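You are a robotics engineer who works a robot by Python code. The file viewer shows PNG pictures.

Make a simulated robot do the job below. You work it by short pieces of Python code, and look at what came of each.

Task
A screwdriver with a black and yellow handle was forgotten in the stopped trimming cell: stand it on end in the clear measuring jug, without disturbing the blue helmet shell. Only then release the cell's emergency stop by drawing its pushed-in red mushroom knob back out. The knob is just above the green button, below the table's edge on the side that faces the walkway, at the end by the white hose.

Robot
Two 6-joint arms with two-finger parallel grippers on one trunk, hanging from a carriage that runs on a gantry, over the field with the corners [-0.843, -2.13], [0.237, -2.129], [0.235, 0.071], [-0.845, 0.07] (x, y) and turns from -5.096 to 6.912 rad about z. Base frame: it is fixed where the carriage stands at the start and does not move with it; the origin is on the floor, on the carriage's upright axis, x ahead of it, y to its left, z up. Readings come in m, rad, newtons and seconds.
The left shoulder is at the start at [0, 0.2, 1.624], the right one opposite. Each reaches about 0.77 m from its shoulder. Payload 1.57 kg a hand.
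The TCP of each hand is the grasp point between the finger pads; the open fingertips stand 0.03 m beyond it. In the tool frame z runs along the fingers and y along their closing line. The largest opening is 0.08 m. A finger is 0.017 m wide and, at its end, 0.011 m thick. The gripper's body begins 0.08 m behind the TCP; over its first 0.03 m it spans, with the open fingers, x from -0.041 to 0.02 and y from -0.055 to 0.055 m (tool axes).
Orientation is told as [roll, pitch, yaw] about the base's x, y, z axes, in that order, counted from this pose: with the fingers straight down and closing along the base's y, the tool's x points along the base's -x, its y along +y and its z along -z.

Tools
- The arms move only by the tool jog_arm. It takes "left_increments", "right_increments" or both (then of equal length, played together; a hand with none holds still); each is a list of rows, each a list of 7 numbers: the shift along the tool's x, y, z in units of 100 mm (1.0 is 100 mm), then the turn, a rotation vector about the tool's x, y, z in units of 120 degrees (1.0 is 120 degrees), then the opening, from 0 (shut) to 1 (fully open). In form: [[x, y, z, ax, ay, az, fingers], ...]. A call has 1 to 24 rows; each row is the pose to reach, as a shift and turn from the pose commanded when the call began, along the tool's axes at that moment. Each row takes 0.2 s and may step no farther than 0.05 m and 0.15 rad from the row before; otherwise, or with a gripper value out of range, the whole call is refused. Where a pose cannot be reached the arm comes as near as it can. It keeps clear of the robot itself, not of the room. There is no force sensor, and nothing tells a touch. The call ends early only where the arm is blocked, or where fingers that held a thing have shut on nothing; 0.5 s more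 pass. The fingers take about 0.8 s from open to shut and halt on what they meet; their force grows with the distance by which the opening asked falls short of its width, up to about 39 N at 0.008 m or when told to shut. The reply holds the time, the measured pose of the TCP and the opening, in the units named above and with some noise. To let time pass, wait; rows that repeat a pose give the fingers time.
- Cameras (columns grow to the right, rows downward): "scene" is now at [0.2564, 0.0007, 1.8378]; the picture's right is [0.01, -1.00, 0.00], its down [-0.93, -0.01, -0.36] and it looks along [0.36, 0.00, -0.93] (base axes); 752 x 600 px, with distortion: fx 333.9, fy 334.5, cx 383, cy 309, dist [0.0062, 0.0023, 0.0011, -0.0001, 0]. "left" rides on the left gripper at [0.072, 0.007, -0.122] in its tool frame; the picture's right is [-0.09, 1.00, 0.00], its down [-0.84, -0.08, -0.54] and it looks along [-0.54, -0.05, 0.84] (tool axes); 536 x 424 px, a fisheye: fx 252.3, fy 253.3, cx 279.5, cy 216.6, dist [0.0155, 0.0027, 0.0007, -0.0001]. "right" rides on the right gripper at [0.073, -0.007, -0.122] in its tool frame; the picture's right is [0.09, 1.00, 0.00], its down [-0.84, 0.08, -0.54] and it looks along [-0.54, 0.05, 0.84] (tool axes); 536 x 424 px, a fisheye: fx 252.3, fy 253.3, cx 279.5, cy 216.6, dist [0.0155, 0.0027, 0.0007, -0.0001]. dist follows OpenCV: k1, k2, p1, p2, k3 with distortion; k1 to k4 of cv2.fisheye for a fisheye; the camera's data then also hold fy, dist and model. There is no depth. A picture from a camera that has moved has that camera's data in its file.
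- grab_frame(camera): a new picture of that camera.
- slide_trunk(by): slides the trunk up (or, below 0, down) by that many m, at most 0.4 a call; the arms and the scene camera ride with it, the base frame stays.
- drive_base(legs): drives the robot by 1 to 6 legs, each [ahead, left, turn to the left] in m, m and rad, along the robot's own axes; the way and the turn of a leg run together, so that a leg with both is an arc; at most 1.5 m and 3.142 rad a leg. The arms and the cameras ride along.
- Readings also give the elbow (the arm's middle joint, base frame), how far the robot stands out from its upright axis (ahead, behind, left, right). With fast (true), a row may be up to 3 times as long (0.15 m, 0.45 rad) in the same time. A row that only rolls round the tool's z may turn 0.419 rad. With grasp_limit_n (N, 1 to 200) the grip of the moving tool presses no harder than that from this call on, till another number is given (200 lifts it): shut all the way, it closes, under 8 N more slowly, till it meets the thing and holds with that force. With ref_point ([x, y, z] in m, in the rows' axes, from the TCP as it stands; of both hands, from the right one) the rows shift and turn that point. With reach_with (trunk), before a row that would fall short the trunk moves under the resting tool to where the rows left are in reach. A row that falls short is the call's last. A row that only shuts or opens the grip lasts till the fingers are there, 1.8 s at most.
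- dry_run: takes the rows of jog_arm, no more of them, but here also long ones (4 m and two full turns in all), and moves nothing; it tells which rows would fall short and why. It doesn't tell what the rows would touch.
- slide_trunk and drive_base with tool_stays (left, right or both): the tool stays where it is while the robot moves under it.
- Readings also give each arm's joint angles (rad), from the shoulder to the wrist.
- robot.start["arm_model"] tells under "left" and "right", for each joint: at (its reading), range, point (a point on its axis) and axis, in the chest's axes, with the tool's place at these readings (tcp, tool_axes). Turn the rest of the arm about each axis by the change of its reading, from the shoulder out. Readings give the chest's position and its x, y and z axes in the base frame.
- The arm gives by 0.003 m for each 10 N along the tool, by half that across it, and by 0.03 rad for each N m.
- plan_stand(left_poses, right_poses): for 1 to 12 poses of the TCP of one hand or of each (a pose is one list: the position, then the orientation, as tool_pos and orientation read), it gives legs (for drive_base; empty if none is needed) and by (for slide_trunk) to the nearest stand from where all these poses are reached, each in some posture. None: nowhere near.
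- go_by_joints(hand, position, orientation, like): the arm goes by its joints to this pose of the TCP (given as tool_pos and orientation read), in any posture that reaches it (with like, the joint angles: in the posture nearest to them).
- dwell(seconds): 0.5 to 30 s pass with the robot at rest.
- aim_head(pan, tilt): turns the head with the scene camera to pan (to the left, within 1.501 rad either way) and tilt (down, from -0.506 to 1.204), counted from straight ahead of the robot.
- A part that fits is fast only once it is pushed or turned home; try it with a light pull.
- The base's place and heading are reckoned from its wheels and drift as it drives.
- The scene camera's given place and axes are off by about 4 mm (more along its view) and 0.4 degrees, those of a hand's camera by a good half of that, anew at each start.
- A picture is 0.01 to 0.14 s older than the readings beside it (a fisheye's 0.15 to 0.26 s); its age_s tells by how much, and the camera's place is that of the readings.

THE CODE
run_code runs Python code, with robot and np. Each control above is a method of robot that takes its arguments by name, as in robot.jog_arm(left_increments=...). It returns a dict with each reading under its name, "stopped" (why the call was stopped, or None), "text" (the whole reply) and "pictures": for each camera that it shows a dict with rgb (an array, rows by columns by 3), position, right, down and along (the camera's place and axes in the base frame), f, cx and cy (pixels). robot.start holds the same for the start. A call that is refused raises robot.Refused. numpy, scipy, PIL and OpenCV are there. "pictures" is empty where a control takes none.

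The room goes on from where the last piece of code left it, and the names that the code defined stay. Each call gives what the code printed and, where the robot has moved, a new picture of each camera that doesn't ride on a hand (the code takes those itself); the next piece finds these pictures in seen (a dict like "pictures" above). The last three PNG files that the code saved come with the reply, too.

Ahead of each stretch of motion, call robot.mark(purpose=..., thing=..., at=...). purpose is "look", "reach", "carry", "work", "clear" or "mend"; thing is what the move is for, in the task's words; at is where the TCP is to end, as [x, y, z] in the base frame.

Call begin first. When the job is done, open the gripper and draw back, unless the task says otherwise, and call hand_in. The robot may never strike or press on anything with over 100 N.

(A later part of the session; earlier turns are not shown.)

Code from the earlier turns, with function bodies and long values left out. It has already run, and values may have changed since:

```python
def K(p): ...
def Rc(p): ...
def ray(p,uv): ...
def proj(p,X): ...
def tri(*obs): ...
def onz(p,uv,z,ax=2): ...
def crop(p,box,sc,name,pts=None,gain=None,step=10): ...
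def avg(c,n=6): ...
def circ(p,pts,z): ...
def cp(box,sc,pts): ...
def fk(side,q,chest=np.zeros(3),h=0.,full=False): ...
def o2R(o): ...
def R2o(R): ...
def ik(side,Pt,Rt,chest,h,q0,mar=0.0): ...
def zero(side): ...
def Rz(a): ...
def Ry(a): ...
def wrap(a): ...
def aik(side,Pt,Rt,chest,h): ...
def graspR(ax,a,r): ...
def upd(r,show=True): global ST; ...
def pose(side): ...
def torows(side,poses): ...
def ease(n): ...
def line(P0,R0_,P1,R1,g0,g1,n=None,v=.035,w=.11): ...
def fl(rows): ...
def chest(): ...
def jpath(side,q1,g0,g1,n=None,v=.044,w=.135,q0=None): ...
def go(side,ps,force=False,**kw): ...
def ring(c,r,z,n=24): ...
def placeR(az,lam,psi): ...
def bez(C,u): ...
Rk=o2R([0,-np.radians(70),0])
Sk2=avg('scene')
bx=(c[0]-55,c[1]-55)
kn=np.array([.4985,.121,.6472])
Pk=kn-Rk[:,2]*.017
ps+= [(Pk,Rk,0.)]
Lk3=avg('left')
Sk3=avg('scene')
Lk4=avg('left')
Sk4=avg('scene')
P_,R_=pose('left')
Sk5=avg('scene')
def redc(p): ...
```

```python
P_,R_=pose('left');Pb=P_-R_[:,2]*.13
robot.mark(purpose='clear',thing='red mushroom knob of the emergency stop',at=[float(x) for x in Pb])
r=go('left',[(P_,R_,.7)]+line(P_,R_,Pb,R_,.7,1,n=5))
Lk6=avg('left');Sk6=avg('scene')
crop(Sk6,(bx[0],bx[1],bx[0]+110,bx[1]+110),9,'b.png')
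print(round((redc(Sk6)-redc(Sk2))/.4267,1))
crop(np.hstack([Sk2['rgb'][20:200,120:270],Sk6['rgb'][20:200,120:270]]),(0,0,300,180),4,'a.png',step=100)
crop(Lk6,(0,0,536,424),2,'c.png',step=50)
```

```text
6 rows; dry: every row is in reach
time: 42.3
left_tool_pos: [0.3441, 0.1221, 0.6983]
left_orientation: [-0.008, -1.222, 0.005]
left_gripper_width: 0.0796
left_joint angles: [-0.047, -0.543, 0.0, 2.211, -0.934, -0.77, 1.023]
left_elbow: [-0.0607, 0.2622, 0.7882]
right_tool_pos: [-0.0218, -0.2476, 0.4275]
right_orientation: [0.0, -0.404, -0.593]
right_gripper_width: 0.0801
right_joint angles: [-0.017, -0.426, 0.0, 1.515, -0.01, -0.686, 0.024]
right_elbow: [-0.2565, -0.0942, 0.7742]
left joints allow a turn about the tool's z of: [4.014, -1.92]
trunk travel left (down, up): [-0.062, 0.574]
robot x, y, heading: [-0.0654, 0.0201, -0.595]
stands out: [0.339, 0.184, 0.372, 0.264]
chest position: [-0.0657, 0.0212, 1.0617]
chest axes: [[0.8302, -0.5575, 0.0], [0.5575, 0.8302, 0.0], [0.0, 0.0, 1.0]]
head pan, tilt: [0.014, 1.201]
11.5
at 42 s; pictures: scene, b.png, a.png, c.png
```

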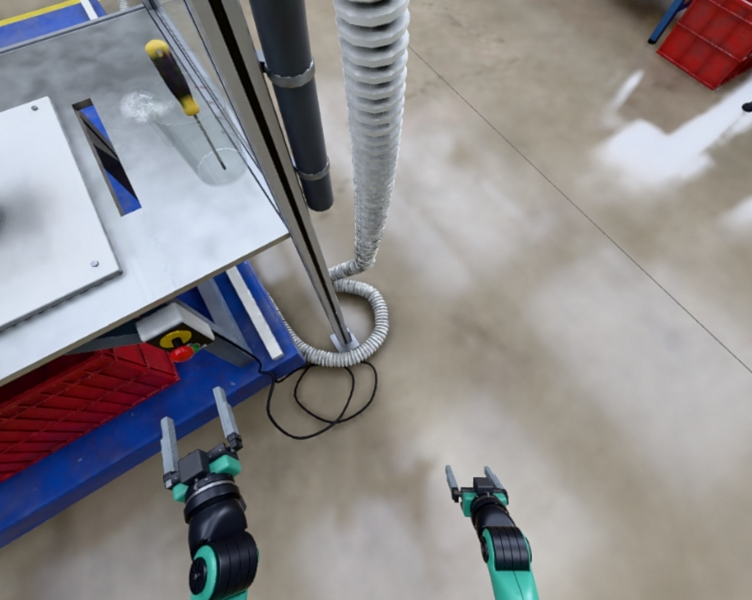

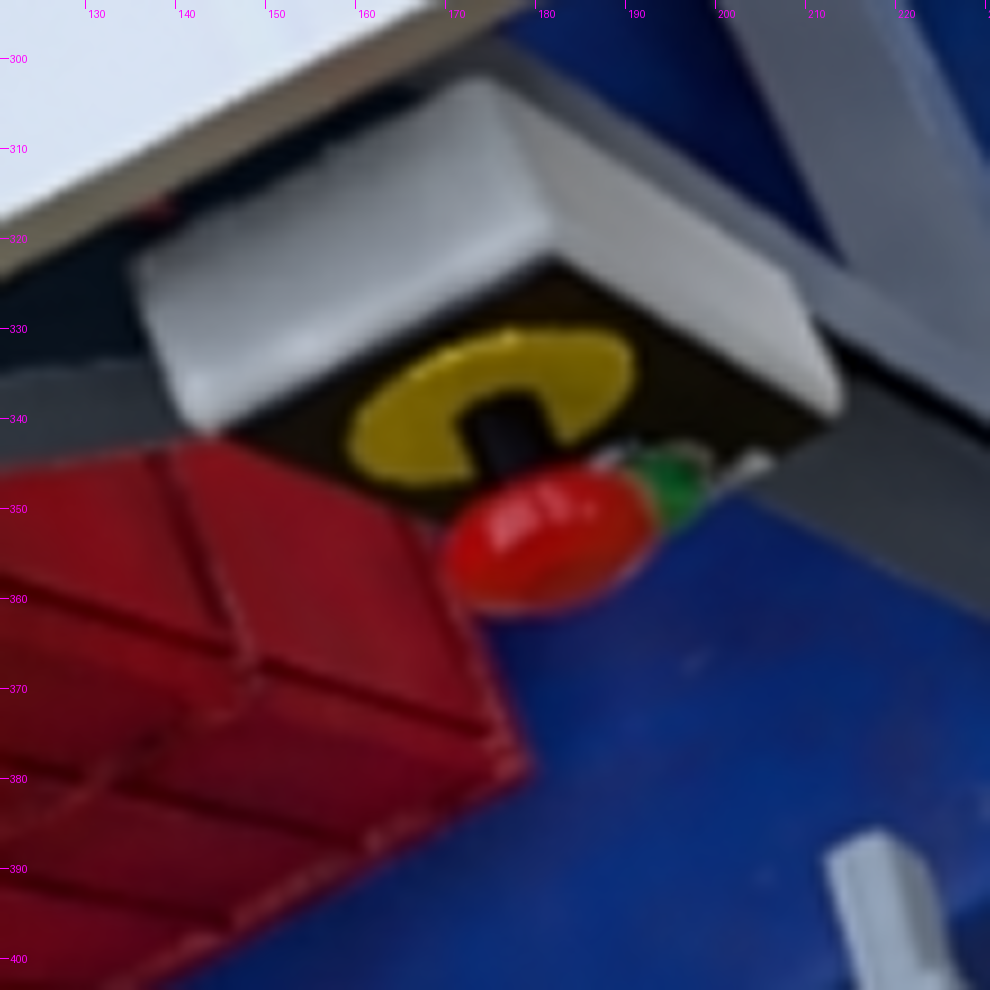

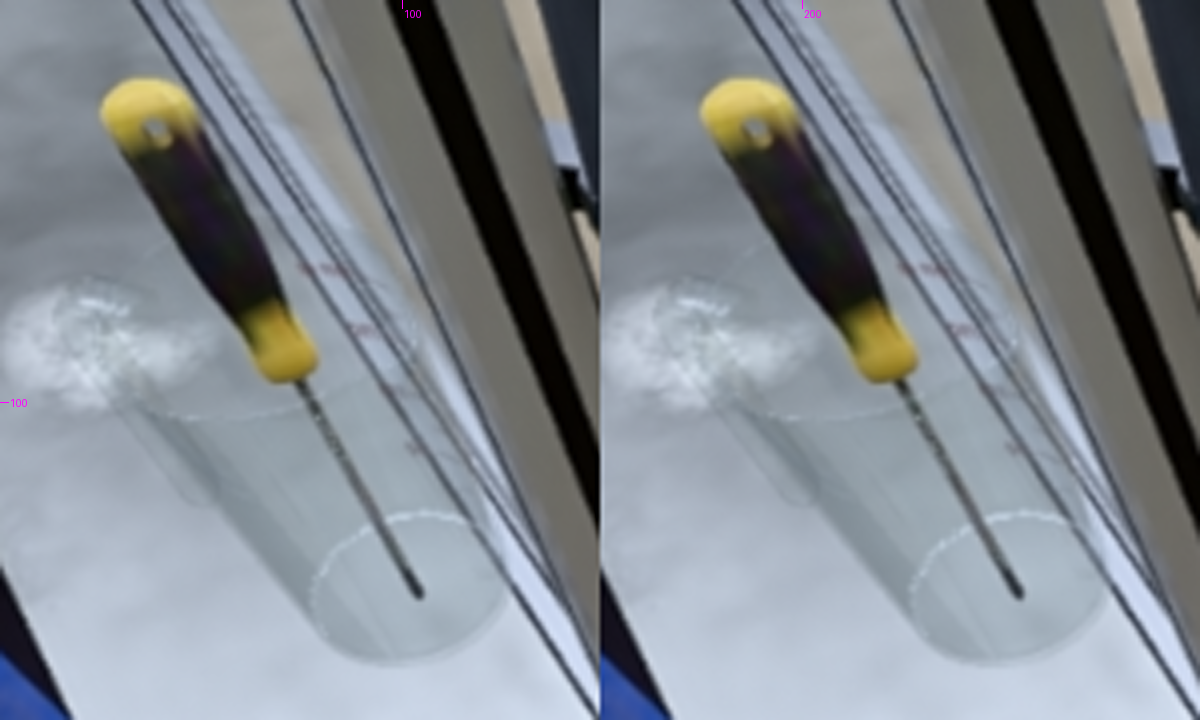

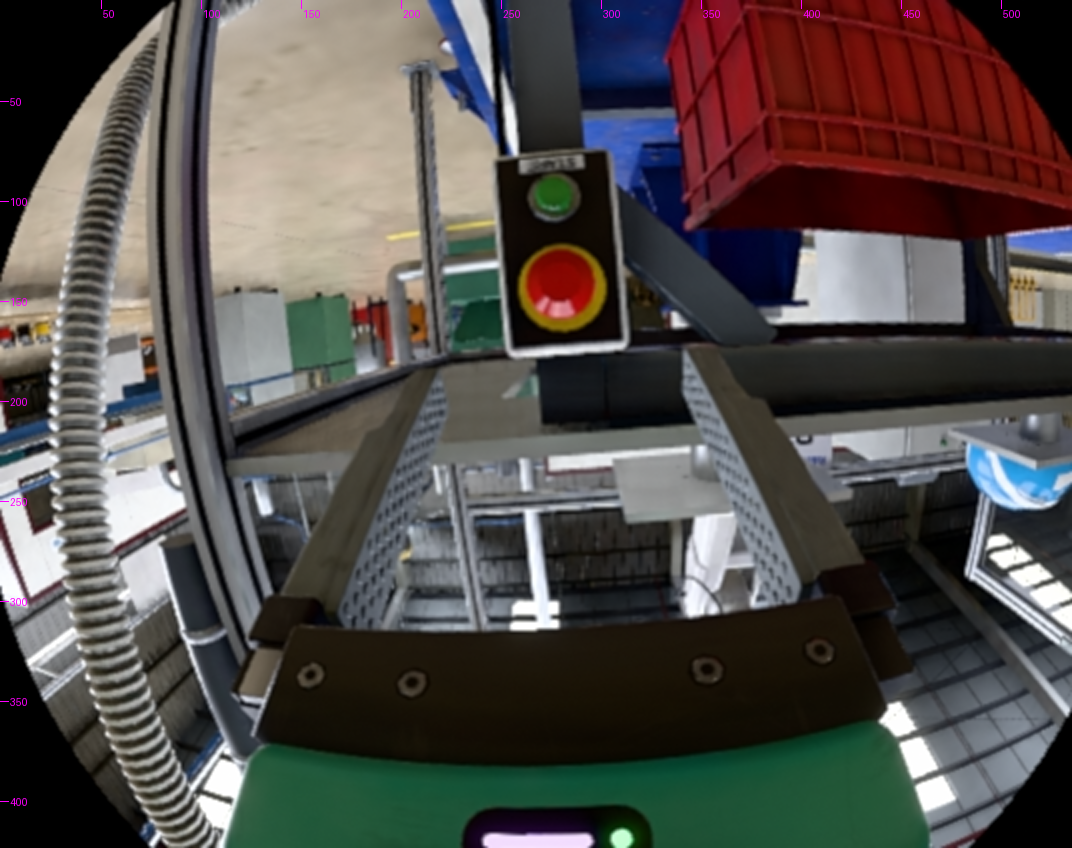

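Request:
hand_in()

```text
Handed in.
```

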